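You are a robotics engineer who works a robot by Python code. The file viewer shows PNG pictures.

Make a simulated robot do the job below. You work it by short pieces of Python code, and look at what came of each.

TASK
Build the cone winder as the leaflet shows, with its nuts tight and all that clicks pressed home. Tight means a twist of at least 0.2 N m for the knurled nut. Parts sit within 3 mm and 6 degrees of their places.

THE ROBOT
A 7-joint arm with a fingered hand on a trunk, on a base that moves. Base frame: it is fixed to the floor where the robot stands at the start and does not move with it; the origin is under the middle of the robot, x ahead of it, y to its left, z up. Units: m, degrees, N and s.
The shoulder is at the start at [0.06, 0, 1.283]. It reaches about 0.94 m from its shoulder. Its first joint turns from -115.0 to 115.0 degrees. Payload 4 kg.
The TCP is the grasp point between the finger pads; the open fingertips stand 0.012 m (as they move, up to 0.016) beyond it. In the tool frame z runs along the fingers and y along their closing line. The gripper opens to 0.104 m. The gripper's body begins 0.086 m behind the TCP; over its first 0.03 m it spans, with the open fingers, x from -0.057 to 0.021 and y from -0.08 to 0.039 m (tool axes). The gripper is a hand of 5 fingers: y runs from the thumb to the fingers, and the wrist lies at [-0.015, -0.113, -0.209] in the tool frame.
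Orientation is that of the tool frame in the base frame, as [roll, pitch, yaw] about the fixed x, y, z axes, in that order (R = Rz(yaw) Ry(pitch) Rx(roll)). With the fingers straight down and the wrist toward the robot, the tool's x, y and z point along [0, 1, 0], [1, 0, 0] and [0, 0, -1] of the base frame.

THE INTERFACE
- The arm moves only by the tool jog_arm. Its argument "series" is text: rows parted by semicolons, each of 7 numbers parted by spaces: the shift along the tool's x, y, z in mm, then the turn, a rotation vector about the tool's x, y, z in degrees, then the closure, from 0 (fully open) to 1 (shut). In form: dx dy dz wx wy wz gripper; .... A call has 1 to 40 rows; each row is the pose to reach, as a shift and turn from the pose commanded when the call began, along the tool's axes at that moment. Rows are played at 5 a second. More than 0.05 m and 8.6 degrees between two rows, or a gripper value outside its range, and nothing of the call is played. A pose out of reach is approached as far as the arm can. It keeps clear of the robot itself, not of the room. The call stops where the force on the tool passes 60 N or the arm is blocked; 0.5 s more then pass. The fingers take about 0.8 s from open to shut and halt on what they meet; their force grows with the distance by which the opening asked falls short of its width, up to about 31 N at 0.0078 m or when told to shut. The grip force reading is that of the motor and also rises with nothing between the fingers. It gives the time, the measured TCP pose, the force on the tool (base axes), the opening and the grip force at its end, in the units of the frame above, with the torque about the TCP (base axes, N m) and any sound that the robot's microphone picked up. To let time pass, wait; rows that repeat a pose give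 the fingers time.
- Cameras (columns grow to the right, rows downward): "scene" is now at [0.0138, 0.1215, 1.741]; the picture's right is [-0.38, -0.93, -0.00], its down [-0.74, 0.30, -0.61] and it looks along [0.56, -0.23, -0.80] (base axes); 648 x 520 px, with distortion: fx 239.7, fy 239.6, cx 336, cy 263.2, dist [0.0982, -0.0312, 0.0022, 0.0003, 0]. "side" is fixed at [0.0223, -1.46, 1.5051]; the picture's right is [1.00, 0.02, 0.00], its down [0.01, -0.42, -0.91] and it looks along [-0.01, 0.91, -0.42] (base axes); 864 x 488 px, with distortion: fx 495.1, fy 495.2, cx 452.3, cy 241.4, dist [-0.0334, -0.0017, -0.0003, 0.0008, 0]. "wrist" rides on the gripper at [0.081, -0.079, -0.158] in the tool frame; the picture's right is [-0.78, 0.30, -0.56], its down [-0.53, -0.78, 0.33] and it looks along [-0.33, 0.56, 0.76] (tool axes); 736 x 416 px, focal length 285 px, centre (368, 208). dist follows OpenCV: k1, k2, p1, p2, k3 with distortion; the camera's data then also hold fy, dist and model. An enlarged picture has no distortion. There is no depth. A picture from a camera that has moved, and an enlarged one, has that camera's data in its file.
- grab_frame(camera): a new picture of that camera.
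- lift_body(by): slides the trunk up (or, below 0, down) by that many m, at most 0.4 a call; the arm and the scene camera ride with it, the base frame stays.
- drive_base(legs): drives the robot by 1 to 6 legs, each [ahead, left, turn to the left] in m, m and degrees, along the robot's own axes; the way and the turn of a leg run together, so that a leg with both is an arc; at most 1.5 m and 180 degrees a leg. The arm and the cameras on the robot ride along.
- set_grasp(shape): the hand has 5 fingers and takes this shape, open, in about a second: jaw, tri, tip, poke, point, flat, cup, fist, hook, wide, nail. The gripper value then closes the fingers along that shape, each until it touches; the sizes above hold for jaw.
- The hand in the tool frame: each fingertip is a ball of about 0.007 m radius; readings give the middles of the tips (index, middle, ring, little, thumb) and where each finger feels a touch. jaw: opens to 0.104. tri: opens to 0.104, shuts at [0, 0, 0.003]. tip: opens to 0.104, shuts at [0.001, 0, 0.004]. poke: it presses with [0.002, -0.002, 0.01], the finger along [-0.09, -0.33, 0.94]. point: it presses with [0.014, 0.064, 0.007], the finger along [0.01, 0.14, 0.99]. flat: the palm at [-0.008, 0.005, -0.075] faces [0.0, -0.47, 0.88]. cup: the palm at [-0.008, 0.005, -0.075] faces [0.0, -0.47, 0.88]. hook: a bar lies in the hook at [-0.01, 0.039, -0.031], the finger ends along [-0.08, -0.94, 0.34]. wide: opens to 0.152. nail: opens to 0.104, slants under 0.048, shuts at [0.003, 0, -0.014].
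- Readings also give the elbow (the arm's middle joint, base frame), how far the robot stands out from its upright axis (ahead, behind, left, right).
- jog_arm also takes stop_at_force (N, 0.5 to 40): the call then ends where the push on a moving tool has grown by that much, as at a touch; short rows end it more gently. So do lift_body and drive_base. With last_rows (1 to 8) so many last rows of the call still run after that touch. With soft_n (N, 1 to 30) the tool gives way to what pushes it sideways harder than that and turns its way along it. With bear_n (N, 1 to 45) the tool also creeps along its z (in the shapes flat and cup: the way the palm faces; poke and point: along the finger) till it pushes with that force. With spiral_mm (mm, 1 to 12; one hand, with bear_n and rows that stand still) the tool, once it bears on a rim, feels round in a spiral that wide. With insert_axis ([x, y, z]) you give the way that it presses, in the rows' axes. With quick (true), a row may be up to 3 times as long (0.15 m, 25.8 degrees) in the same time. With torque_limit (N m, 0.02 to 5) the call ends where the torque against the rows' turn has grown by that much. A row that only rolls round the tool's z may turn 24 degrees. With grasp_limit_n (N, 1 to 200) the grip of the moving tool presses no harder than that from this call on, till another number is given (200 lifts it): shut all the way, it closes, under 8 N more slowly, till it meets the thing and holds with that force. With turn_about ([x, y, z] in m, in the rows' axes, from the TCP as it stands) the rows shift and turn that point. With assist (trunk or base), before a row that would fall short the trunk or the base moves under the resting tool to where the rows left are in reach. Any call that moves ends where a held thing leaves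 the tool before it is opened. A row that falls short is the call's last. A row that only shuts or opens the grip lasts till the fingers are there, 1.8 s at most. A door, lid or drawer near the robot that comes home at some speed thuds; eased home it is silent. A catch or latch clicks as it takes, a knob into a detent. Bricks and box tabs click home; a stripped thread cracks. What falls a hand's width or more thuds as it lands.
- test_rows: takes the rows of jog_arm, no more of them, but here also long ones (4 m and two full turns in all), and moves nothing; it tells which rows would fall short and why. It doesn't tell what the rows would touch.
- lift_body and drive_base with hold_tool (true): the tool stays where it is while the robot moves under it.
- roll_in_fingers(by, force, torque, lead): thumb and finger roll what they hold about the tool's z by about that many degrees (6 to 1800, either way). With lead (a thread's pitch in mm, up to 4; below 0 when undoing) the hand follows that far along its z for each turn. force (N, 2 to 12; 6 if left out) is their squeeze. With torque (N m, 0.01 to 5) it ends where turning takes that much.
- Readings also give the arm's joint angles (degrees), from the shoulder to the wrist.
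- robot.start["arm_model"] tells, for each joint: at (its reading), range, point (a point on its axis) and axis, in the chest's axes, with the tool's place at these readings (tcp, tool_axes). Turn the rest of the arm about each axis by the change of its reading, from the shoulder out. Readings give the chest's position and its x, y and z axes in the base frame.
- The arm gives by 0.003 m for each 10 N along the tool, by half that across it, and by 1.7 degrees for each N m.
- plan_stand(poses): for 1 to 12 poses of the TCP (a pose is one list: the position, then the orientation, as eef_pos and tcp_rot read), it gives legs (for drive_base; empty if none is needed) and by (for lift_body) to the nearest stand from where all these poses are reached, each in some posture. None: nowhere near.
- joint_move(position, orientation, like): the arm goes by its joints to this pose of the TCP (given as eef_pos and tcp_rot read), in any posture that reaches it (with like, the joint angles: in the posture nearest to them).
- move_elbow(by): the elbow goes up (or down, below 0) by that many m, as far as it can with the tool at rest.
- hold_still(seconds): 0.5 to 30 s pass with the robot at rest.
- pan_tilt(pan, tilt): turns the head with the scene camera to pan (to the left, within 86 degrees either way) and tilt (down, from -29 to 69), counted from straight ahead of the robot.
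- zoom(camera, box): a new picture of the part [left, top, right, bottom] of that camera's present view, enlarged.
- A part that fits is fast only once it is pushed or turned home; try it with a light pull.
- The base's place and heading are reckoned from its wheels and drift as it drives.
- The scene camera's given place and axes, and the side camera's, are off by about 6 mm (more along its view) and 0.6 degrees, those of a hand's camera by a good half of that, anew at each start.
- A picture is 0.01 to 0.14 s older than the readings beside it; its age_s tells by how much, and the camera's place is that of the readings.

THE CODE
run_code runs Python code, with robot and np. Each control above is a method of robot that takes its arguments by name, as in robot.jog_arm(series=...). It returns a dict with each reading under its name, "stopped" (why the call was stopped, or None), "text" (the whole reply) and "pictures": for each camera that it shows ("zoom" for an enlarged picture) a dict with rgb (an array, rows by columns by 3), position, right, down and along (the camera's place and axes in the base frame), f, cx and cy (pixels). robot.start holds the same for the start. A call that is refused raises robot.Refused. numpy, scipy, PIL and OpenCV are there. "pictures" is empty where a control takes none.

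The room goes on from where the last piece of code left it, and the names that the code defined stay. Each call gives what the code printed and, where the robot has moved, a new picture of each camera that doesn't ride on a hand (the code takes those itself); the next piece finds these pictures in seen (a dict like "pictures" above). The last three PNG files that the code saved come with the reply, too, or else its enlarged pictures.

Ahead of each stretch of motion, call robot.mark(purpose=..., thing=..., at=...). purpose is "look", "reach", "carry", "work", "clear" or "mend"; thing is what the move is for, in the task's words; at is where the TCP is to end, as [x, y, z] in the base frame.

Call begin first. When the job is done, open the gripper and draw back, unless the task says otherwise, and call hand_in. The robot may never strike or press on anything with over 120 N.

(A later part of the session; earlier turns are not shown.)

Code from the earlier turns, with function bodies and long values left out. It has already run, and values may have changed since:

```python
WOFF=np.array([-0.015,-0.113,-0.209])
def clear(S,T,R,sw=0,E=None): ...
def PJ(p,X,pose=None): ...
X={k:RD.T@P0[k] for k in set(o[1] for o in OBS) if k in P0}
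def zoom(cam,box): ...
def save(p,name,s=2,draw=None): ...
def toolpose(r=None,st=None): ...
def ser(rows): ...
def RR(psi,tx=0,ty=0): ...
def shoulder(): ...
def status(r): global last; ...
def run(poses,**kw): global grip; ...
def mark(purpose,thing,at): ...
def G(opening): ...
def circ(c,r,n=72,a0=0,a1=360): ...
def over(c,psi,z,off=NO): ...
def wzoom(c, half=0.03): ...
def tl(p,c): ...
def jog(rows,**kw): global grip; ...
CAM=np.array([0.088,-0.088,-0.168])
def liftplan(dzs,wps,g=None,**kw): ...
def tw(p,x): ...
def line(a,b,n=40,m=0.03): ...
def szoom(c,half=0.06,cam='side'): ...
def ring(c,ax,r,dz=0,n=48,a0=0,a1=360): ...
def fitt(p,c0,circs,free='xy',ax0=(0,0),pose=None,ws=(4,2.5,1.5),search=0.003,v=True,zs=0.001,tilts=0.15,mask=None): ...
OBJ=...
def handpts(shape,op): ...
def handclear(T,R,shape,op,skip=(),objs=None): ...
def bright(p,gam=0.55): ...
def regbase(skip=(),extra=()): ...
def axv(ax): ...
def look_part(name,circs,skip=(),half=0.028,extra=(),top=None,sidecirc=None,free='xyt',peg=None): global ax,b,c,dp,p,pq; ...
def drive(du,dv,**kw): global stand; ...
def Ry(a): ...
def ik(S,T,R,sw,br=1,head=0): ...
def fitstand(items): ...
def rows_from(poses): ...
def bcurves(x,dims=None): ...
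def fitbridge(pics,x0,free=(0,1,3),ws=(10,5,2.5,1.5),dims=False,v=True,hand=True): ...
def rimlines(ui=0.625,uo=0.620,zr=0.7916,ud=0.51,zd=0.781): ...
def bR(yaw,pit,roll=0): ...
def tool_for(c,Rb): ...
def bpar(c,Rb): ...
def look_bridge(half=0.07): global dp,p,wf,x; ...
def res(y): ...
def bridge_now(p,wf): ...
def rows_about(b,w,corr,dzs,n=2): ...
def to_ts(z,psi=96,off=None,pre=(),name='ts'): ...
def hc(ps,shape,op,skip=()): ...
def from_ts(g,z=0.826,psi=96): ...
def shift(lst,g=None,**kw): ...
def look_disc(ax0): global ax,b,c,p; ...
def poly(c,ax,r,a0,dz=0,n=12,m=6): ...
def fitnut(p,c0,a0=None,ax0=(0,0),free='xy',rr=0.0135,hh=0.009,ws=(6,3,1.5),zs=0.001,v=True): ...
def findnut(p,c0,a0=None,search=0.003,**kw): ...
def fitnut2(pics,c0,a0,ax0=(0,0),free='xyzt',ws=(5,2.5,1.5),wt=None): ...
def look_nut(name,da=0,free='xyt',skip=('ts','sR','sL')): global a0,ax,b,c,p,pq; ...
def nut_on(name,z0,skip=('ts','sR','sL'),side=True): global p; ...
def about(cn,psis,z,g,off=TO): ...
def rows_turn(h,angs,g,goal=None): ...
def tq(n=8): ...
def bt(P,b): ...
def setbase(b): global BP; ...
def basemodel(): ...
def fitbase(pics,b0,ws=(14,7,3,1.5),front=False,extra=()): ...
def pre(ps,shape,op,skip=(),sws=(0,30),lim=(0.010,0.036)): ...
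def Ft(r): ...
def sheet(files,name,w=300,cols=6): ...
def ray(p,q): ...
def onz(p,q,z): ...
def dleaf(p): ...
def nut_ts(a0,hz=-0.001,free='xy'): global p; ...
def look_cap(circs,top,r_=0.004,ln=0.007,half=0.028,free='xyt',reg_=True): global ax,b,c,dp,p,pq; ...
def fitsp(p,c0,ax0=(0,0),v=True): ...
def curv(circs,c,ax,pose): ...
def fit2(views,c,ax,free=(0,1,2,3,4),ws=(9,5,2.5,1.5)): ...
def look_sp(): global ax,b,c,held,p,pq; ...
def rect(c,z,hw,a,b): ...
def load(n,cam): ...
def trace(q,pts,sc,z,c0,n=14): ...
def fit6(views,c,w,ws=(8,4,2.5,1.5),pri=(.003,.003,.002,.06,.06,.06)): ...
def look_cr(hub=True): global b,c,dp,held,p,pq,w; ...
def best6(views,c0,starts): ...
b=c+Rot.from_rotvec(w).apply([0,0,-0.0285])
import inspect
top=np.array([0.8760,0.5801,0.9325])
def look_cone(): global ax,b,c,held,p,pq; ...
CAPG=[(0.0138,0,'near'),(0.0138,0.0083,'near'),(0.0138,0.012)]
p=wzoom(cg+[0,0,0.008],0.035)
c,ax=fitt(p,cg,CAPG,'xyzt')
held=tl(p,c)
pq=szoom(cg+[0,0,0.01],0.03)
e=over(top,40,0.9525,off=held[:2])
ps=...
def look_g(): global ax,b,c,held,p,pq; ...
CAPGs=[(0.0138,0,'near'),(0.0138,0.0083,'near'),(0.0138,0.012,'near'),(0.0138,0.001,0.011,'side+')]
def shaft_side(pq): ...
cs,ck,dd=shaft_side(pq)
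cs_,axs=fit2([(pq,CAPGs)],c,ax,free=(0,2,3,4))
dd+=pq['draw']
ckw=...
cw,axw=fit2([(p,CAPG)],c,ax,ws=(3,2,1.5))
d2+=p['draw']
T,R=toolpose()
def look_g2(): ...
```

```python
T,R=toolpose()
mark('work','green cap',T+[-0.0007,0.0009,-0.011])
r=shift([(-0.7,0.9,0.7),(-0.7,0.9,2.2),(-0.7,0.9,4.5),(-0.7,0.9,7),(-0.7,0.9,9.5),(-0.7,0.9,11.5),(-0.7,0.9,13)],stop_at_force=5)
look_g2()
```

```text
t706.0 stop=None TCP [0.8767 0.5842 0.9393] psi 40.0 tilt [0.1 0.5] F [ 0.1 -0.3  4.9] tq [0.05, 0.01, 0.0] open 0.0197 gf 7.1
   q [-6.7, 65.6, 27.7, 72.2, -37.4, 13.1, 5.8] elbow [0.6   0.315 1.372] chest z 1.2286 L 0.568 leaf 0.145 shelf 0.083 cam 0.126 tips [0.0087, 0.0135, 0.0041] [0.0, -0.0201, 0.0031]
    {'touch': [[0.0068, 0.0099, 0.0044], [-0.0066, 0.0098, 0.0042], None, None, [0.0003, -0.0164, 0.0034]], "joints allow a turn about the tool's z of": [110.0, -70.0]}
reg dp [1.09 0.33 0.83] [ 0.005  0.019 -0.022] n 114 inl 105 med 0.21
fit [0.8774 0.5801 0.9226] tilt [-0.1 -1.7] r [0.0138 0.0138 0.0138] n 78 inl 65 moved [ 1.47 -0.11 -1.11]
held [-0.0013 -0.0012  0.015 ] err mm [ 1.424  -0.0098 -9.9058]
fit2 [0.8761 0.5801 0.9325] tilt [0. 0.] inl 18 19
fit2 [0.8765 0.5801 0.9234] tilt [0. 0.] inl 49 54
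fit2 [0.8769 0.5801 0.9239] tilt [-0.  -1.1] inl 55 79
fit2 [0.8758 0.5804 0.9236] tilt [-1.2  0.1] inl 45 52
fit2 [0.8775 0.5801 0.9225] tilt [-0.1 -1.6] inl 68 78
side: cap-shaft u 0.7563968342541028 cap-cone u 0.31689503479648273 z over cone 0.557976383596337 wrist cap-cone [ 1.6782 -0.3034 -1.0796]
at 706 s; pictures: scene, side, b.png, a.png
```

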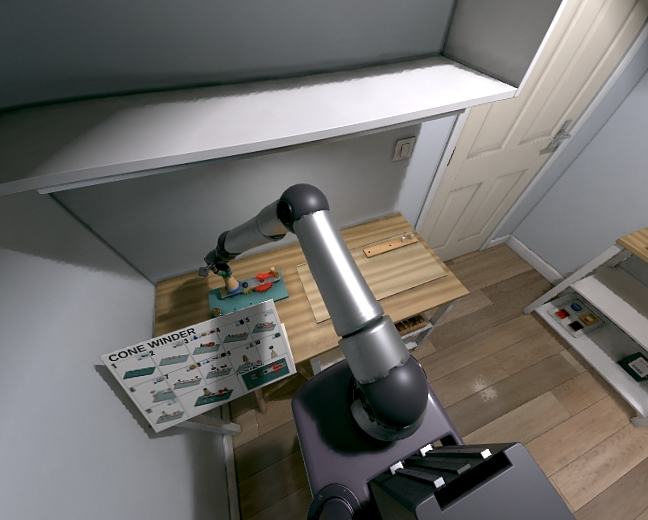

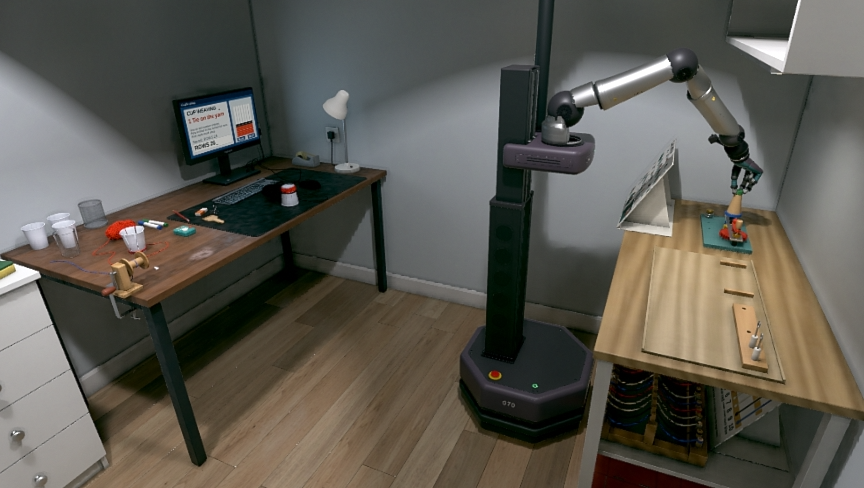

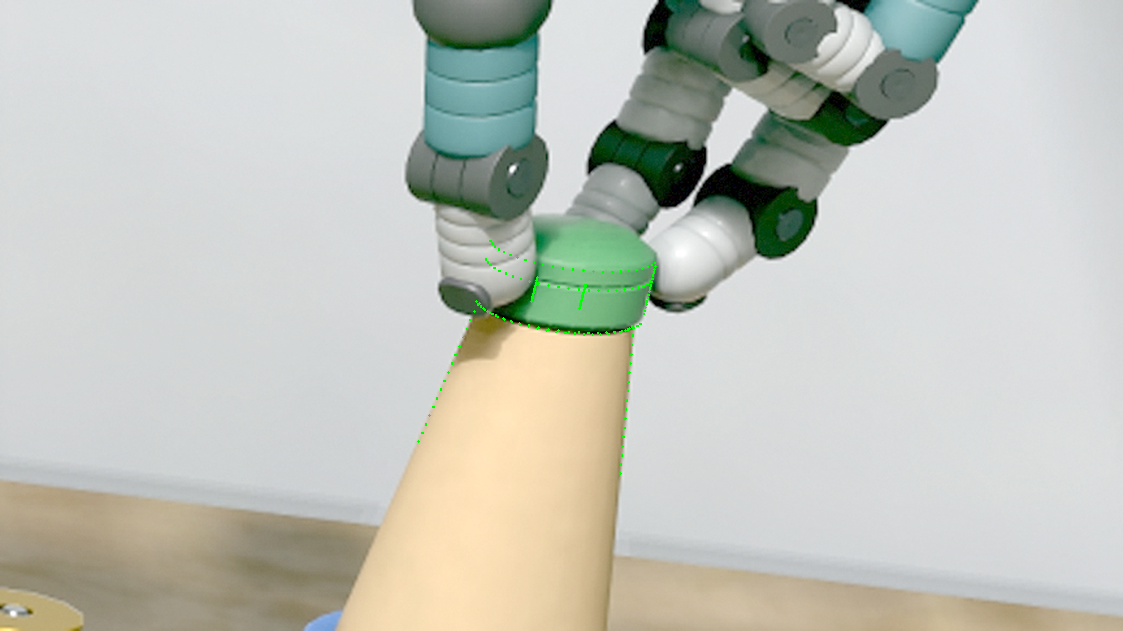

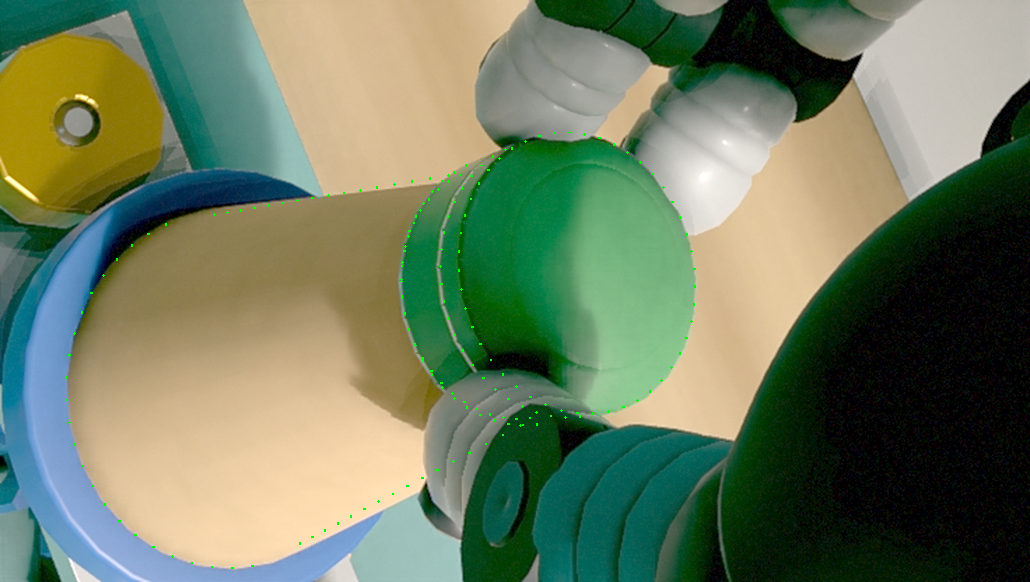

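```python
print(r['text'][-600:])
T,R=toolpose()
mark('work','green cap',T+[0,0,-0.002])
r=shift([(0,0,0.8),(0,0,1.6),(0,0,2.4),(0,0,3.0)],stop_at_force=8,grasp_limit_n=13)
pq=szoom(top-[0,0,0.006],0.02);save(bright(pq),'b',1.3)
```

```text
035, -0.0656], [-0.0374, -0.0064, -0.0706], [0.0, -0.0201, 0.0031]]
touch: [[0.0068, 0.0099, 0.0044], [-0.0066, 0.0098, 0.0042], -, -, [0.0003, -0.0164, 0.0034]]
joint angles: [-6.7, 65.6, 27.7, 72.2, -37.4, 13.1, 5.8]
elbow: [0.6763, 0.0702, 1.3719]
joints allow a turn about the tool's z of: [110.0, -70.0]
trunk travel left (down, up): [-0.808, 0.182]
robot x, y, heading: [0.3124, 0.169, -21.5]
stands out: [0.712, 0.276, 0.345, 0.276]
chest position: [0.3142, 0.1741, 1.2286]
chest axes: [[0.9303, -0.3668, -0.0017], [0.3668, 0.9303, -0.0011], [0.002, 0.0004, 1.0]]
head pan, tilt: [-22.3, 52.6]
t707.0 stop=None TCP [0.8776 0.5841 0.9377] psi 39.9 tilt [0.1 0.3] F [-1.  -0.7  7.8] tq [-0.01, 0.03, 0.03] open 0.0186 gf 13.3
   q [-6.8, 65.8, 27.7, 71.9, -37.3, 13.1, 5.8] elbow [0.6   0.317 1.372] chest z 1.2285 L 0.569 leaf 0.144 shelf 0.084 cam 0.125 tips [0.0091, 0.013, 0.004] [-0.0015, -0.0221, 0.0021]
    {'touch': [[0.0068, 0.0102, 0.0038], [-0.0068, 0.0095, 0.0047], None, None, [-0.0007, -0.0164, 0.0044]], "joints allow a turn about the tool's z of": [110.0, -70.0]}
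at 707 s; pictures: scene, side, b.png
```

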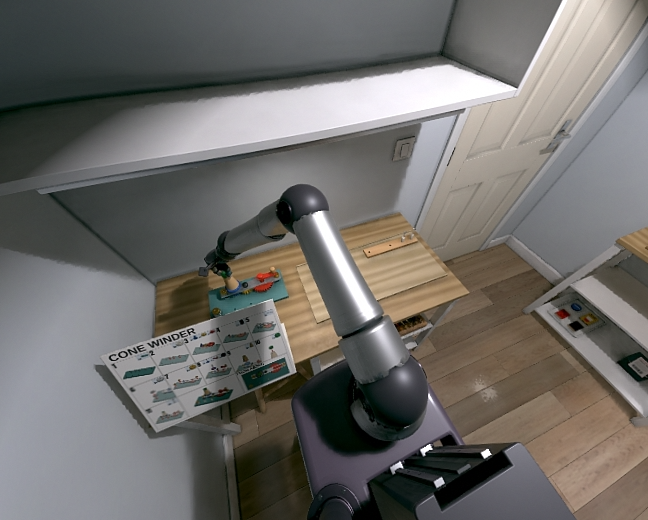

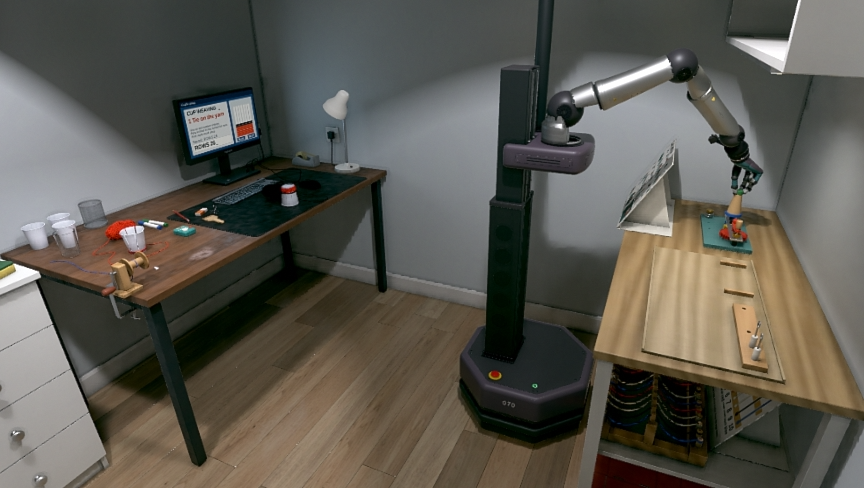

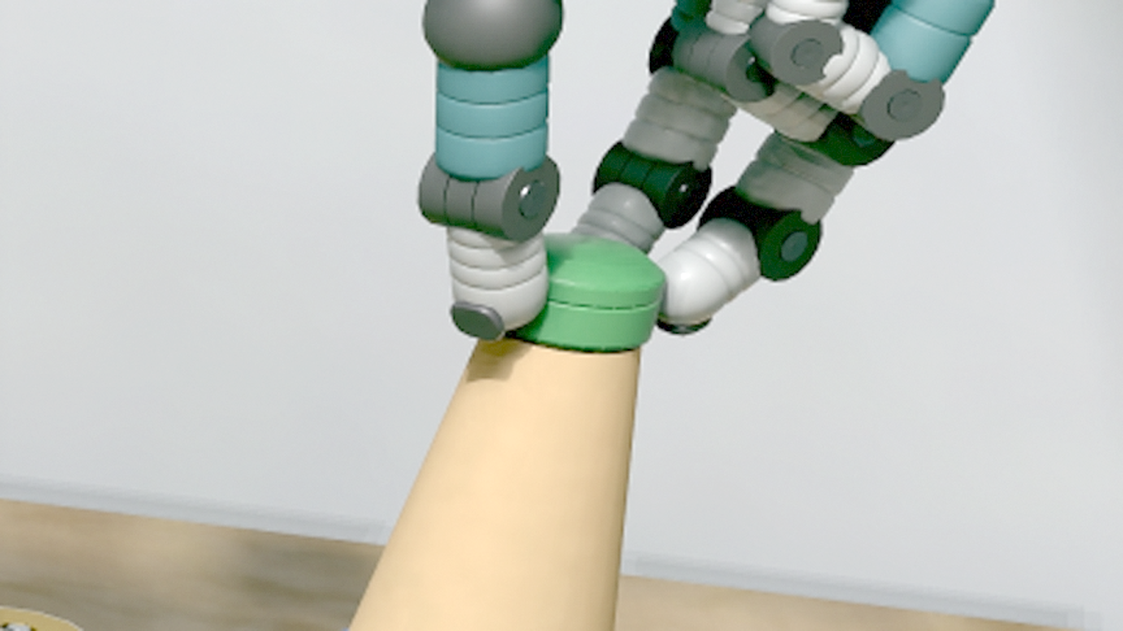

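```python
print(type(sheet), getattr(sheet,'shape',None))
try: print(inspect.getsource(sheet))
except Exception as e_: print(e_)
z=zoom('scene',[205,325,300,401]);save(z,'a',1.6)
z=zoom('scene',[235,335,290,379]);save(z,'b',1.6)
import os,glob
print(os.getcwd(),sorted(glob.glob('*'))[:80])
```

```text
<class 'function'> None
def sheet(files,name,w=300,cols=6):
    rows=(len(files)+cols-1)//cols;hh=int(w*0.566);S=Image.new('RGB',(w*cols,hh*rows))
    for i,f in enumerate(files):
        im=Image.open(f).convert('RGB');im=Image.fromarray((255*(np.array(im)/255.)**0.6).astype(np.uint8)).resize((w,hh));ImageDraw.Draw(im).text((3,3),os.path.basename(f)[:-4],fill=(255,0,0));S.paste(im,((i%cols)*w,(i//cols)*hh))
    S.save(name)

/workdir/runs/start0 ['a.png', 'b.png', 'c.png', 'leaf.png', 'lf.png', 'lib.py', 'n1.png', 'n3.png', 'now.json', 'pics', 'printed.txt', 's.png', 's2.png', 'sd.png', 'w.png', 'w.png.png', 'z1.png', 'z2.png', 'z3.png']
at 707 s; pictures: a.png, b.png
```

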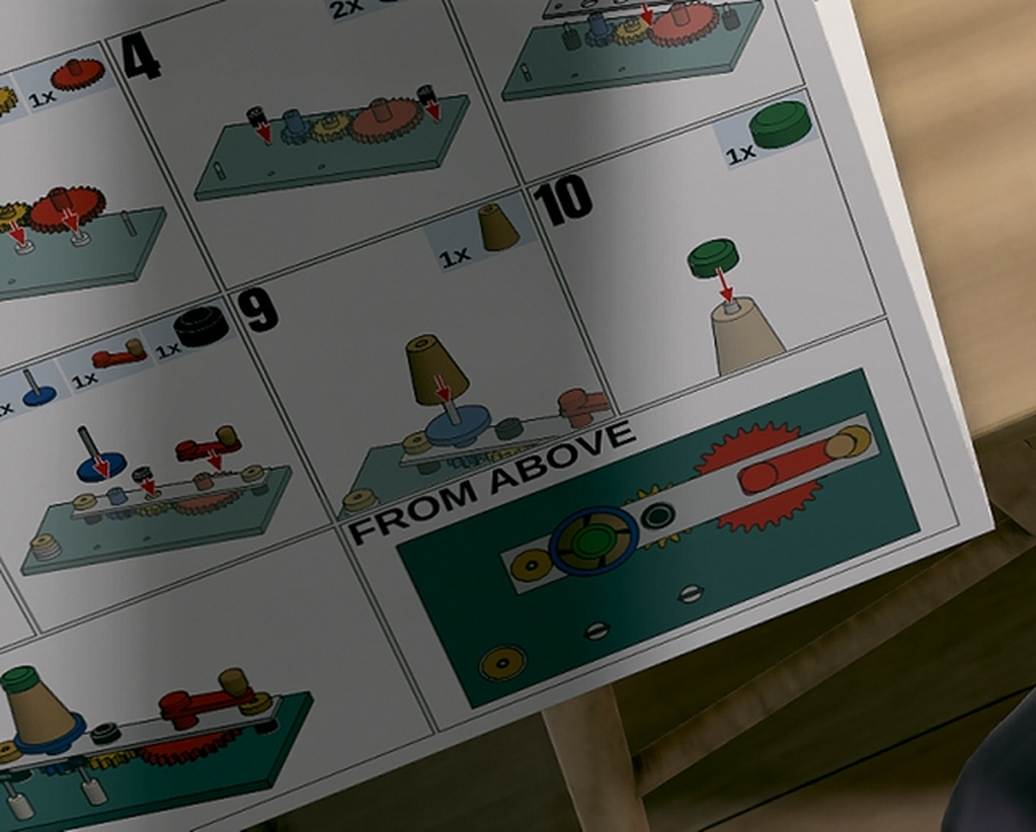

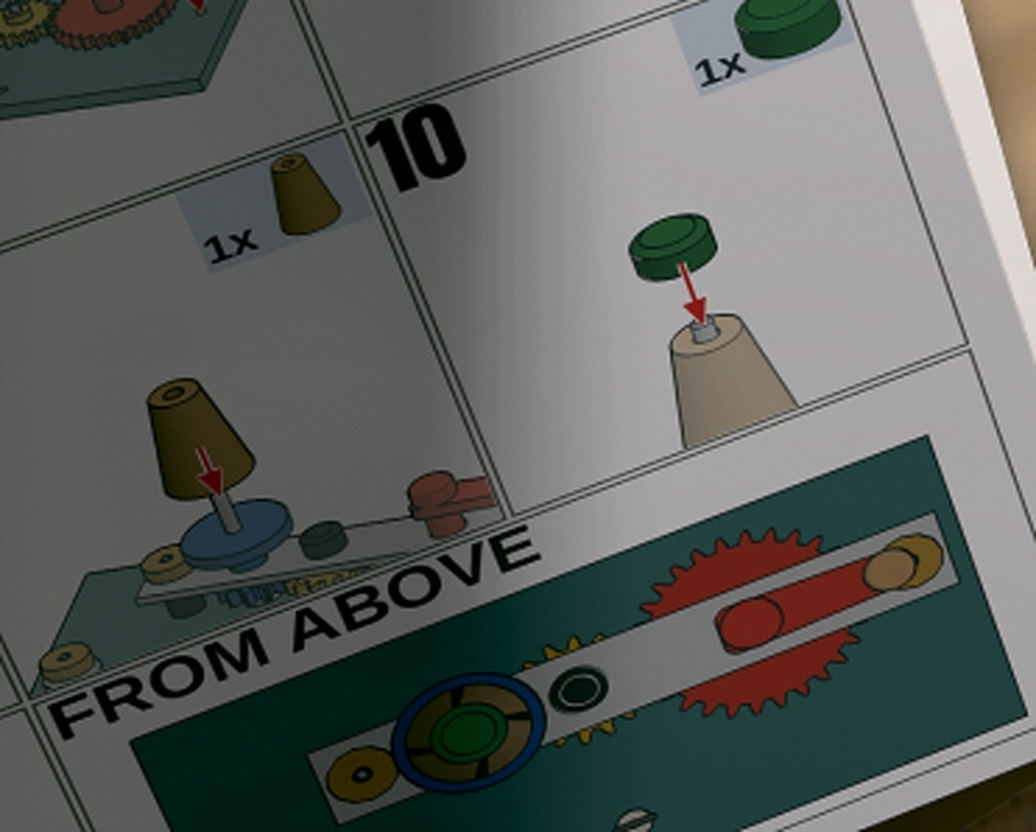

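```python
T,R=toolpose()
mark('work','green cap',T+[0,0,-0.003])
r=shift([(-0.2,0,0.8),(-0.3,0,1.6),(-0.3,0,2.4),(-0.3,0,3.2),(-0.3,0,4.0)],stop_at_force=9,grasp_limit_n=22)
pq=szoom(top-[0,0,0.006],0.02);save(bright(pq),'b',1.3)
```

```text
t708.2 stop=None TCP [0.8767 0.5848 0.9367] psi 39.9 tilt [-0.   0.3] F [-1.8 -0.3 14.3] tq [0.0, 0.06, -0.03] open 0.0177 gf 22.5
   q [-6.9, 66.1, 27.7, 71.6, -37.3, 13.0, 5.7] elbow [0.598 0.318 1.37 ] chest z 1.2298 L 0.569 leaf 0.143 shelf 0.087 cam 0.123 tips [0.0095, 0.0127, 0.003] [-0.0007, -0.02, 0.0032]
    {'touch': [[0.0079, 0.0099, 0.0031], [-0.0064, 0.0102, 0.0027], None, None, [0.0008, -0.0161, 0.0028]], "joints allow a turn about the tool's z of": [110.0, -70.0], 'heard': 'snap'}
at 708 s; pictures: scene, side, b.png
```

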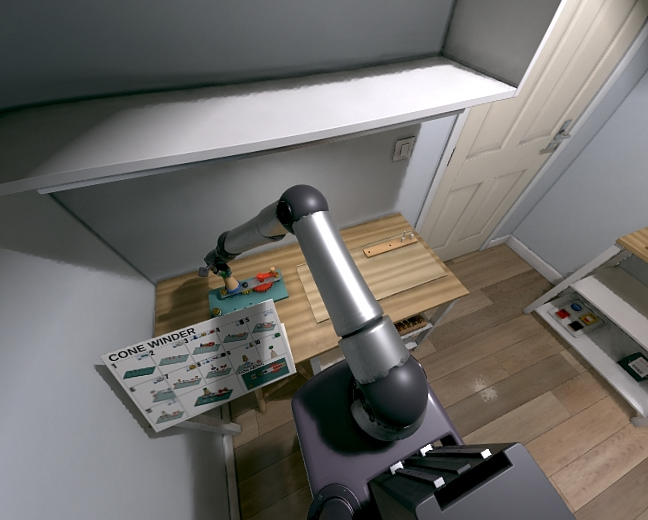

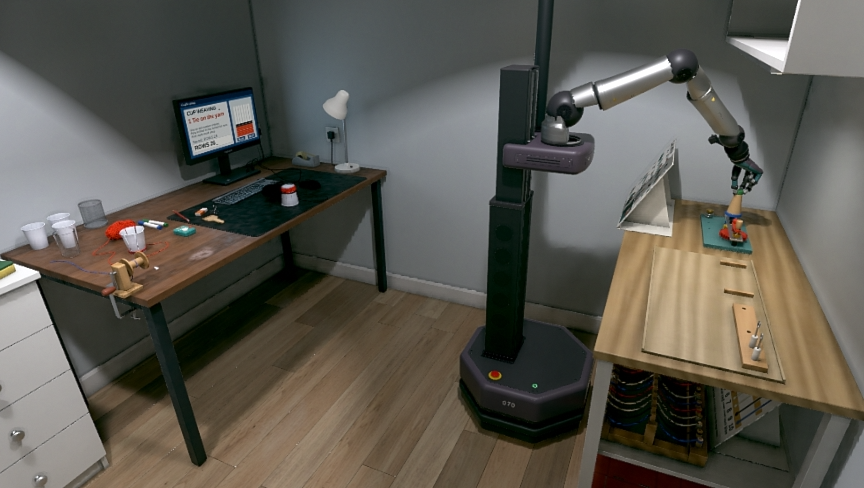

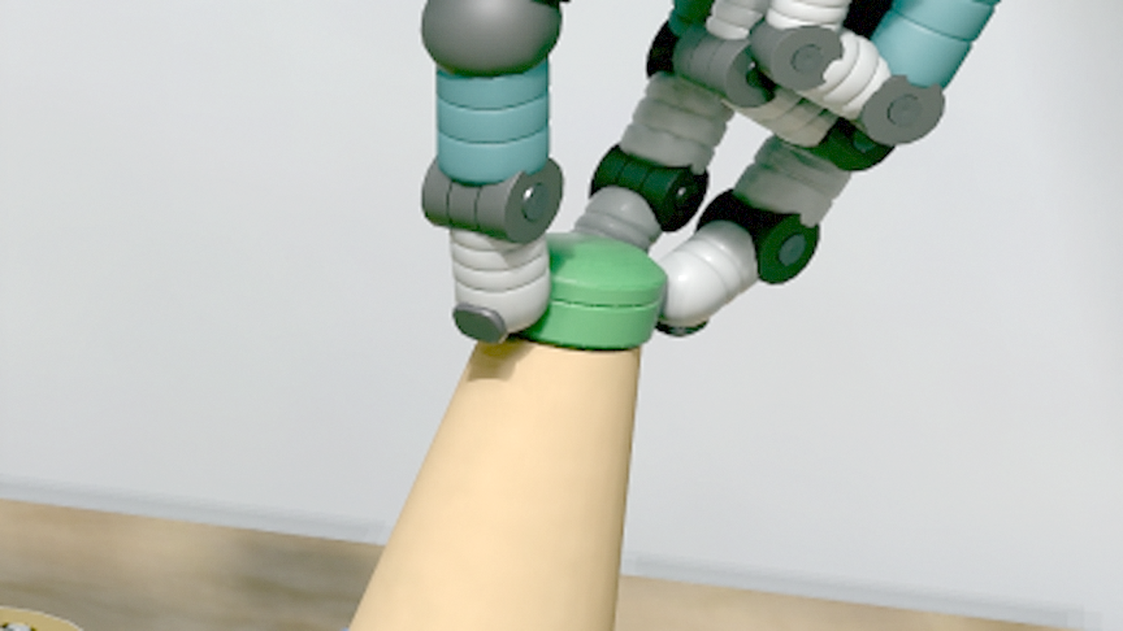

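```python
OBJ['cone']=('cyl',0.876,0.580,0.0145,0.940);OBJ['cone2']=('cyl',0.876,0.580,0.019,0.905);OBJ['cone3']=('cyl',0.876,0.580,0.0228,0.878)
S=shoulder();print(S,WOFF,CAM)
for psi in range(-100,141,15):
    out=[]
    for h in ('h1','h2'):
        T=np.array([*X[h][:2],0.8162]);R_=RR(psi,0,0)
        hc=handclear(T,R_,'tri',0.026)[0];c0=clear(S,T,R_,0);c3=clear(S,T,R_,30)
        cam=T+R_@CAM
        out.append('%s %5.1f %-6s %-6s L%.2f leaf %.3f/%.3f cam %.3f'%(h,*hc,c0[0],c0[1],c3[1],c0[3]))
    Lp=[clear(S,np.array([*X[g][:2],0.8215]),RR(psi,0,0))[0] for g in ('g1','g2')]
    print(psi,' | '.join(out),'pick L',np.round(Lp,3))
```

```text
[0.2829 0.2792 1.2298] [-0.015 -0.113 -0.209] [ 0.088 -0.088 -0.168]
-100 h1  12.9 nutT   thumb  L0.71 leaf nan/nan cam nan | h2  28.7 cone   palm   L0.68 leaf 0.046/0.048 cam 0.266 pick L [0.721 0.748]
-85 h1  13.3 nutT   thumb  L0.69 leaf 0.020/0.022 cam 0.245 | h2  25.4 gR     index  L0.65 leaf 0.042/0.047 cam 0.245 pick L [0.699 0.727]
-70 h1  16.7 nutT   thumb  L0.66 leaf 0.021/0.026 cam 0.219 | h2  20.0 gR     index  L0.62 leaf 0.032/0.038 cam 0.218 pick L [0.683 0.712]
-55 h1  10.3 plat   index  L0.63 leaf 0.012/0.018 cam 0.189 | h2  17.1 gR     index  L0.60 leaf 0.018/0.024 cam 0.189 pick L [0.674 0.705]
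-40 h1   0.3 plat   index  L0.61 leaf 0.002/0.008 cam 0.159 | h2  15.7 bridge index  L0.57 leaf 0.006/0.011 cam 0.158 pick L [0.675 0.707]
-25 h1  -5.3 plat   index  L0.58 leaf -0.006/-0.001 cam 0.130 | h2  11.6 bridge index  L0.55 leaf -0.003/0.001 cam 0.130 pick L [0.683 0.718]
-10 h1  -3.7 plat   index  L0.56 leaf -0.009/-0.004 cam 0.105 | h2   9.7 capB   index  L0.53 leaf -0.007/-0.003 cam 0.105 pick L [0.7   0.735]
5 h1   4.1 plat   index  L0.55 leaf -0.005/-0.001 cam 0.084 | h2   8.5 plat   index  L0.51 leaf -0.003/0.000 cam 0.084 pick L [0.723 0.759]
20 h1   2.0 plat   ring   L0.54 leaf 0.004/0.009 cam 0.069 | h2   3.3 plat   index  L0.51 leaf 0.006/0.009 cam 0.069 pick L [0.749 0.786]
35 h1  -1.6 plat   little L0.54 leaf 0.019/0.023 cam 0.060 | h2   4.5 plat   index  L0.52 leaf 0.021/0.024 cam 0.060 pick L [0.778 0.815]
50 h1  -5.4 plat   little L0.55 leaf 0.037/0.041 cam 0.059 | h2  11.5 plat   index  L0.53 leaf 0.040/0.044 cam 0.059 pick L [0.806 0.843]
65 h1  -4.4 plat   little L0.57 leaf 0.056/0.060 cam 0.065 | h2  10.6 plat   ring   L0.55 leaf 0.061/0.068 cam 0.065 pick L [0.833 0.869]
80 h1  -0.4 plat   little L0.59 leaf 0.073/0.076 cam 0.078 | h2   6.1 plat   little L0.57 leaf 0.081/0.090 cam 0.078 pick L [0.856 0.891]
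95 h1   0.3 cone   palm   L0.62 leaf 0.086/0.088 cam 0.097 | h2   1.2 plat   little L0.60 leaf 0.095/0.105 cam 0.097 pick L [0.874 0.909]
110 h1  -7.9 cone   palm   L0.65 leaf 0.089/0.091 cam 0.121 | h2   2.9 plat   little L0.63 leaf 0.101/0.111 cam 0.121 pick L [0.887 0.92 ]
125 h1 -12.8 cone   palm   L0.67 leaf 0.079/0.079 cam 0.149 | h2   7.8 plat   little L0.66 leaf 0.098/0.106 cam 0.150 pick L [0.893 0.926]
140 h1  -8.1 cone   palm   L0.70 leaf nan/nan cam nan | h2   8.6 cone   palm   L0.68 leaf 0.083/0.088 cam 0.180 pick L [0.893 0.924]
at 708 s; pictures: none, as the robot has not moved
```

```python
if '_hp0' not in globals(): _hp0=handpts
def handpts(shape,op):
    if shape!='tri': return _hp0(shape,op)
    e=(op-0.031)/2
    ix=np.array([(.0087,.0228+e,.0038),(.008,.034+e*.8,-.008),(.007,.047+e*.3,-.031),(.006,.036,-.0735)])
    ch=[(ix,.0078),([(0,-.0235-e,.0025),(0,-.031-e*.85,-.017),(0,-.033-e*.5,-.053),(0,-.045,-.1)],.0085),(ix-[0.0172,0,0],.0078)]
    ch+=[([(-.0246,-.0068,-.0656),(-.026,0,-.04),(-.028,.026,-.031),(-.028,.03,-.077)],.008),([(-.0373,-.008,-.07),(-.04,-.002,-.045),(-.044,.017,-.04),(-.046,.02,-.079)],.008),
         ([(-.044,.01,-.09),(-.04,-.05,-.125)],.014),([(-.02,.02,-.085),(-.015,-.05,-.125)],.016),([(.004,.025,-.085),(.005,-.05,-.125)],.016)]
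    P=[];r=[];lab=[]
    for nm,(pts,rr) in zip(['index','thumb','mid','ring','little','palm','palm','palm'],ch):
        for a,b_ in zip(pts[:-1],pts[1:]): P.append(line(a,b_,9,0));r+=[rr]*9;lab+=[nm]*9
    return np.concatenate(P),np.array(r),lab
def gobj(n,c,z0): return {n+'b':('cyl',c[0],c[1],0.007,z0+0.031),n+'r':('box',c[0]-0.002,c[0]+0.002,c[1]-0.0085,c[1]+0.0085,z0+0.072)}
for dv in (0,-0.04,-0.06):
  for dz in (0,):
    S=shoulder()+[0,dv,dz]
    for psi in (-75,-68,-60,-52):
        R_=RR(psi);out=[]
        for h in ('h1','h2'):
            T=np.array([*X[h][:2],0.8215]);hc=handclear(T,R_,'tri',0.026)[0];cs_=[clear(S,T,R_,sw) for sw in (0,30,60)]
            out.append('%s %5.1f %-5s %-6s L%.3f leaf %.3f/%.3f/%.3f'%(h,*hc,cs_[0][0],*[k[1] for k in cs_]))
        Lp=[clear(S,np.array([*X[g][:2],0.8268]),R_)[0] for g in ('g1','g2')]
        print(dv,dz,psi,' | '.join(out),'pick',np.round(Lp,3))
for psi in (-75,-68,-60,-52):
    R_=RR(psi)
    print(psi,'g2 pick',handclear(np.array([*X['g2'][:2],0.8268]),R_,'tri',0.030,skip=('g2b',)),'h2 with h1',handclear(np.array([*X['h2'][:2],0.8215]),R_,'tri',0.026,objs=gobj('a',X['h1'],0.7947))[0])
s2=szoom([0.5,0.3,0.35],0.45);save(bright(s2),'a',1.3)
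```

```text
0 0 -75 h1  17.0 nutT  thumb  L0.670 leaf 0.027/0.031/0.025 | h2  19.5 gR    index  L0.632 leaf 0.039/0.045/0.039 pick [0.686 0.715]
0 0 -68 h1  16.6 plat  index  L0.657 leaf 0.024/0.029/0.024 | h2  18.2 gR    index  L0.619 leaf 0.033/0.039/0.035 pick [0.679 0.709]
0 0 -60 h1  10.4 plat  index  L0.642 leaf 0.019/0.024/0.021 | h2  17.6 gR    index  L0.604 leaf 0.025/0.031/0.029 pick [0.674 0.705]
0 0 -52 h1   4.4 plat  index  L0.627 leaf 0.013/0.019/0.017 | h2  17.6 gR    index  L0.589 leaf 0.018/0.023/0.022 pick [0.672 0.703]
-0.04 0 -75 h1  17.0 nutT  thumb  L0.696 leaf 0.006/0.007/0.003 | h2  19.5 gR    index  L0.656 leaf 0.032/0.037/0.031 pick [0.664 0.691]
-0.04 0 -68 h1  16.6 plat  index  L0.683 leaf 0.013/0.015/0.011 | h2  18.2 gR    index  L0.643 leaf 0.028/0.033/0.029 pick [0.657 0.685]
-0.04 0 -60 h1  10.4 plat  index  L0.669 leaf 0.012/0.016/0.012 | h2  17.6 gR    index  L0.628 leaf 0.022/0.027/0.025 pick [0.652 0.68 ]
-0.04 0 -52 h1   4.4 plat  index  L0.653 leaf 0.008/0.013/0.011 | h2  17.6 gR    index  L0.613 leaf 0.015/0.021/0.019 pick [0.648 0.678]
-0.06 0 -75 h1  17.0 nutT  thumb  L0.710 leaf nan/nan/nan | h2  19.5 gR    index  L0.669 leaf 0.027/0.031/0.026 pick [0.654 0.68 ]
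-0.06 0 -68 h1  16.6 plat  index  L0.697 leaf -0.001/-0.000/-0.003 | h2  18.2 gR    index  L0.656 leaf 0.024/0.029/0.025 pick [0.647 0.673]
-0.06 0 -60 h1  10.4 plat  index  L0.682 leaf 0.006/0.009/0.005 | h2  17.6 gR    index  L0.641 leaf 0.019/0.025/0.022 pick [0.641 0.668]
-0.06 0 -52 h1   4.4 plat  index  L0.667 leaf 0.005/0.009/0.006 | h2  17.6 gR    index  L0.626 leaf 0.013/0.019/0.017 pick [0.637 0.666]
-75 g2 pick [(np.float64(4.1), 'g1r', 'thumb'), (np.float64(5.8), 'g2r', 'thumb'), (np.float64(10.0), 'g1b', 'thumb')] h2 with h1 (np.float64(15.6), 'ar', 'thumb')
-68 g2 pick [(np.float64(5.9), 'g2r', 'thumb'), (np.float64(7.3), 'g1r', 'thumb'), (np.float64(12.1), 'g1b', 'thumb')] h2 with h1 (np.float64(17.9), 'ar', 'thumb')
-60 g2 pick [(np.float64(6.4), 'g2r', 'thumb'), (np.float64(11.6), 'g1r', 'thumb'), (np.float64(15.0), 'g1b', 'thumb')] h2 with h1 (np.float64(21.3), 'ar', 'thumb')
-52 g2 pick [(np.float64(7.0), 'g2r', 'thumb'), (np.float64(15.4), 'rack', 'index'), (np.float64(16.0), 'g1r', 'thumb')] h2 with h1 (np.float64(25.2), 'ar', 'thumb')
at 708 s; pictures: a.png
```

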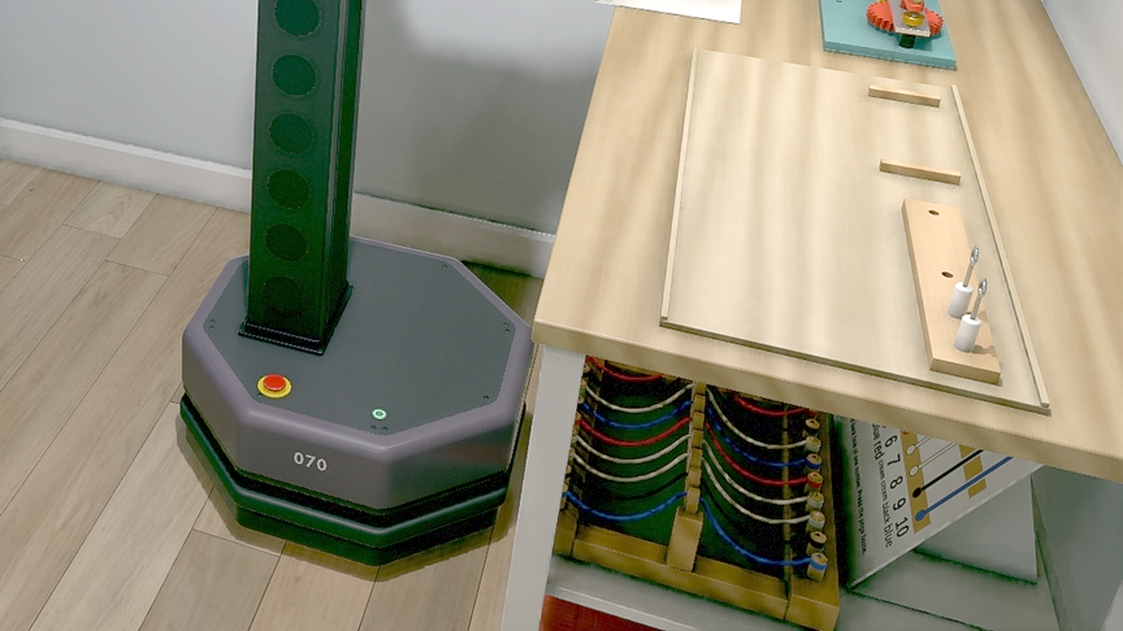

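```python
PSI=-63
g_=G(0.038);g2_=G(0.030)
e=over(X['g2'],PSI,0.998,off=(0.0003,-0.001))
T,R=toolpose()
ps=[(T+[0,0,0.002],R,g_)]+liftplan([0.008,0.02,0.036],[(0.868,0.545,0.995,34,g_),(0.84,0.20,1.0,-15,g2_),(0.85,-0.15,1.0,-55,g2_),(*e,g2_)],g=g_,step=0.045)
pre(ps[3:],'tri',0.038)
r_=robot.test_rows(series=ser(rows_from(ps)));print(r_['text'][:300],len(ps))
print(clear(shoulder()-[0,0,0.10],np.array([e[0],e[1],0.8268]),RR(PSI)))
```

```text
rows 22 Lmax 0.680 leaf 0.144 shelf 0.067 cam 0.145 hand (np.float64(23.1), 'cone', 'thumb')
every row is in reach
fingertips at the last pose, as now bent (base frame): [[0.712, -0.575, 0.984], [0.693, -0.578, 0.984], [0.676, -0.562, 1.053], [0.664, -0.561, 1.058], [0.698, -0.543, 0.984]] 25
(np.float64(0.6864153003368014), np.float64(0.37403160985897294), np.float64(0.2665827627760272), np.float64(0.6346561716056685))
at 708 s; pictures: scene, side
```

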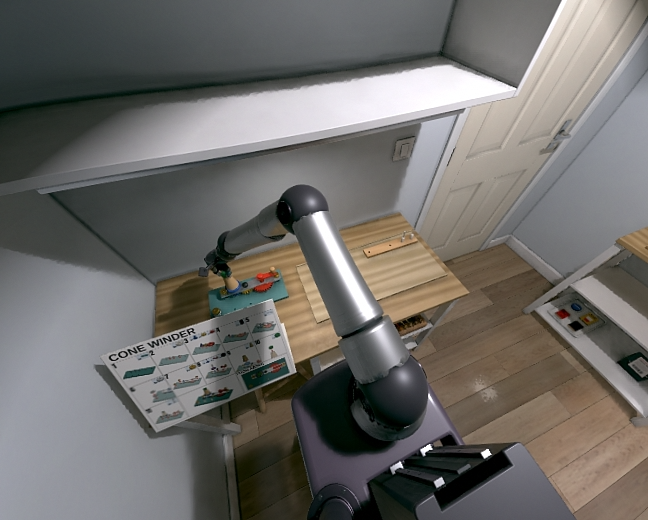

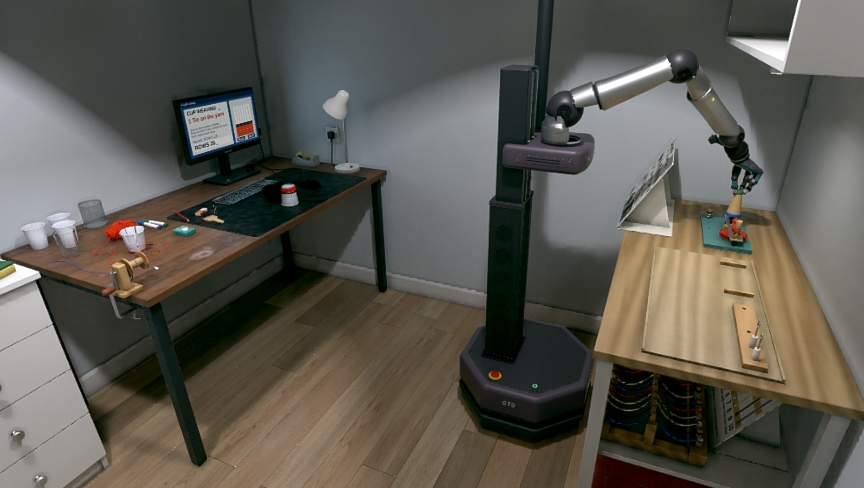

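```python
t_=ps+[(np.array([e[0],e[1],z_]),RR(PSI),g2_) for z_ in (0.96,0.9268,0.915)]
r_=robot.test_rows(series=ser(rows_from(t_)));print(r_['text'][:400])
assert r_['text'].startswith('every row')
mark('clear','green cap',ps[3][0])
mark('reach','yarn guide',e)
r=run(ps,grasp_limit_n=8)
T,R=toolpose()
p=wzoom(X['g2']-[0,0,0.02],0.06)
def gdraw(p,c,z0):
    c=np.array([c[0],c[1],0.]);a=np.radians(np.arange(0,360,12))
    return [(PJ(p,circ(c+[0,0,z0+dz],0.007,24)),(255,0,0)) for dz in (0,0.031)]+[(PJ(p,c+np.c_[0*a,0.0085*np.cos(a),z0+0.063+0.0085*np.sin(a)]),(255,0,0))]
save(bright(p),'a',1.4,gdraw(p,X['g2'],0.80)+gdraw(p,X['g1'],0.80))
s2=szoom([0.876,0.58,0.89],0.07);save(bright(s2),'c',1.2)
```

```text
every row is in reach
fingertips at the last pose, as now bent (base frame): [[0.712, -0.575, 0.901], [0.693, -0.578, 0.901], [0.676, -0.562, 0.97], [0.664, -0.561, 0.975], [0.698, -0.543, 0.901]]
t714.6 stop=None TCP [ 0.8581 -0.2639  0.9863] psi -62.9 tilt [ 0.3 -0.1] F [-0.1 -1.  -0.5] tq [0.0, -0.01, -0.01] open 0.0317 gf 0.1
   q [40.2, 78.4, -5.6, 28.3, -13.1, 40.1, 30.9] elbow [0.547 0.056 1.298] chest z 1.2273 L 0.680 leaf 0.428 shelf 0.127 cam 0.644 tips [0.0095, 0.0219, 0.0044] [0.0001, -0.0221, 0.0024]
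    {"joints allow a turn about the tool's z of": [20.0, -40.0]}
at 715 s; pictures: scene, side, a.png, c.png
```

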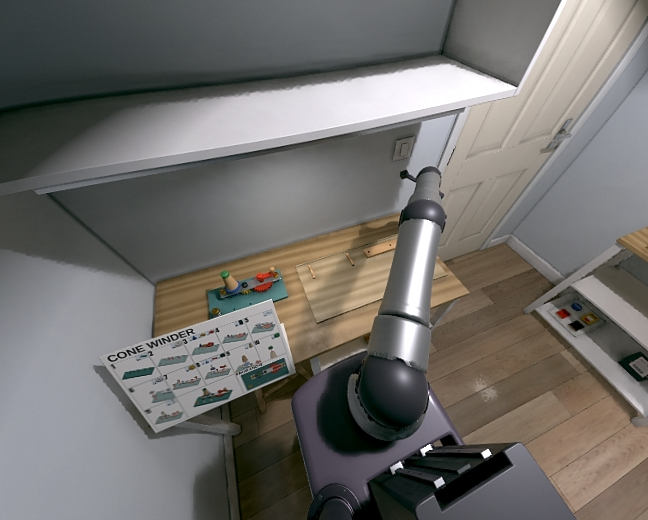

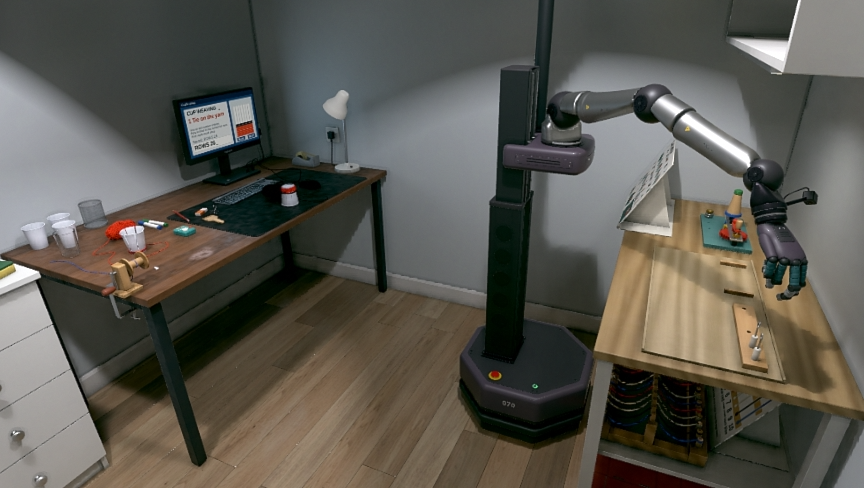

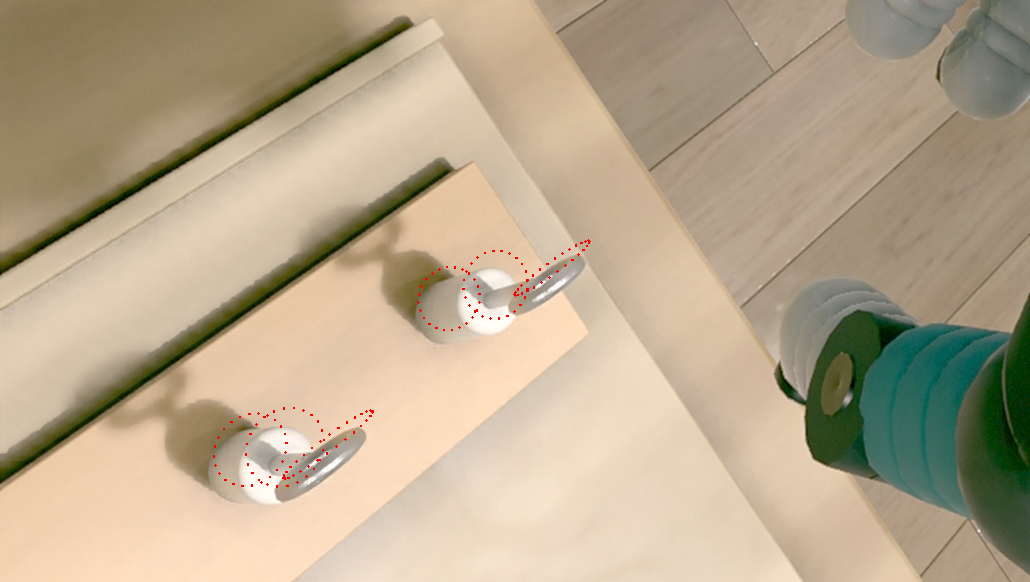

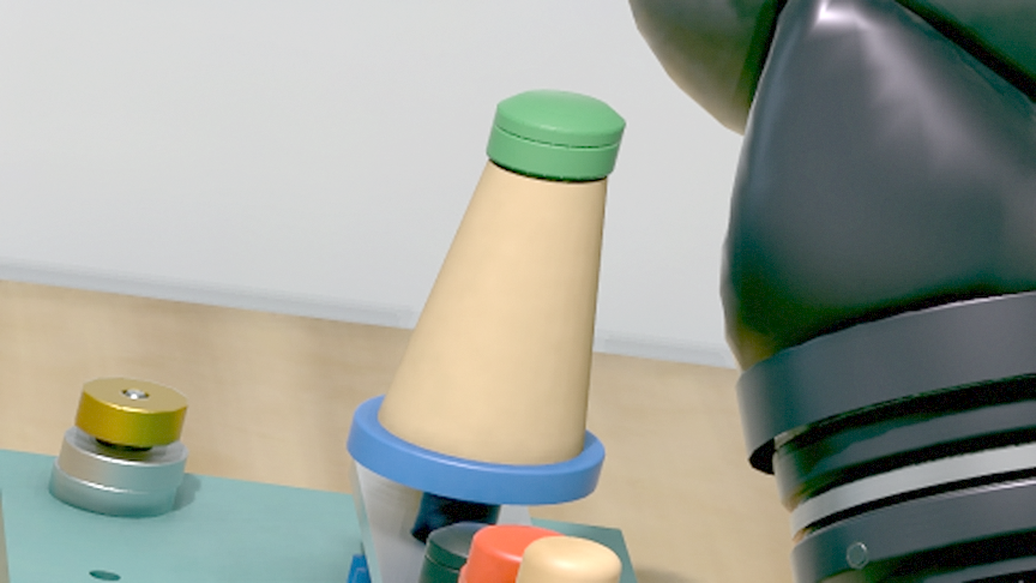

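```python
T,R=toolpose()
mark('reach','yarn guide',T-[0,0,0.092])
r=robot.lift_body(by=-0.092);status(r)
GB=[(0.007,0.031),(0.007,0.0,'near'),(0.007,0.002,0.029,'side+'),(0.007,0.002,0.029,'side-')]
g2=np.array([*X['g2'][:2],0.80]);g1=np.array([*X['g1'][:2],0.80])
p=wzoom(g2+[0,0.01,0.035],0.05)
save(bright(p),'a',1.5,gdraw(p,g2,0.80)+gdraw(p,g1,0.80))
pq=szoom(g2+[0,0,0.05],0.06);save(bright(pq),'b',1.4,gdraw(pq,g2,0.80)+gdraw(pq,g1,0.80))
```

```text
t716.5 stop=None TCP [ 0.8584 -0.2645  0.8944] psi -62.9 tilt [ 0.3 -0.1] F [ 0.2 -0.2 -0.2] tq [-0.01, -0.01, 0.02] open 0.0317 gf 0.0
   q [40.6, 78.7, -4.1, 27.7, -14.9, 40.4, 31.4] elbow [0.544 0.054 1.205] chest z 1.1361 L 0.680 leaf 0.387 shelf 0.213 cam 0.635 tips [0.0095, 0.0219, 0.0044] [0.0001, -0.0221, 0.0024]
at 716 s; pictures: scene, side, a.png, b.png
```

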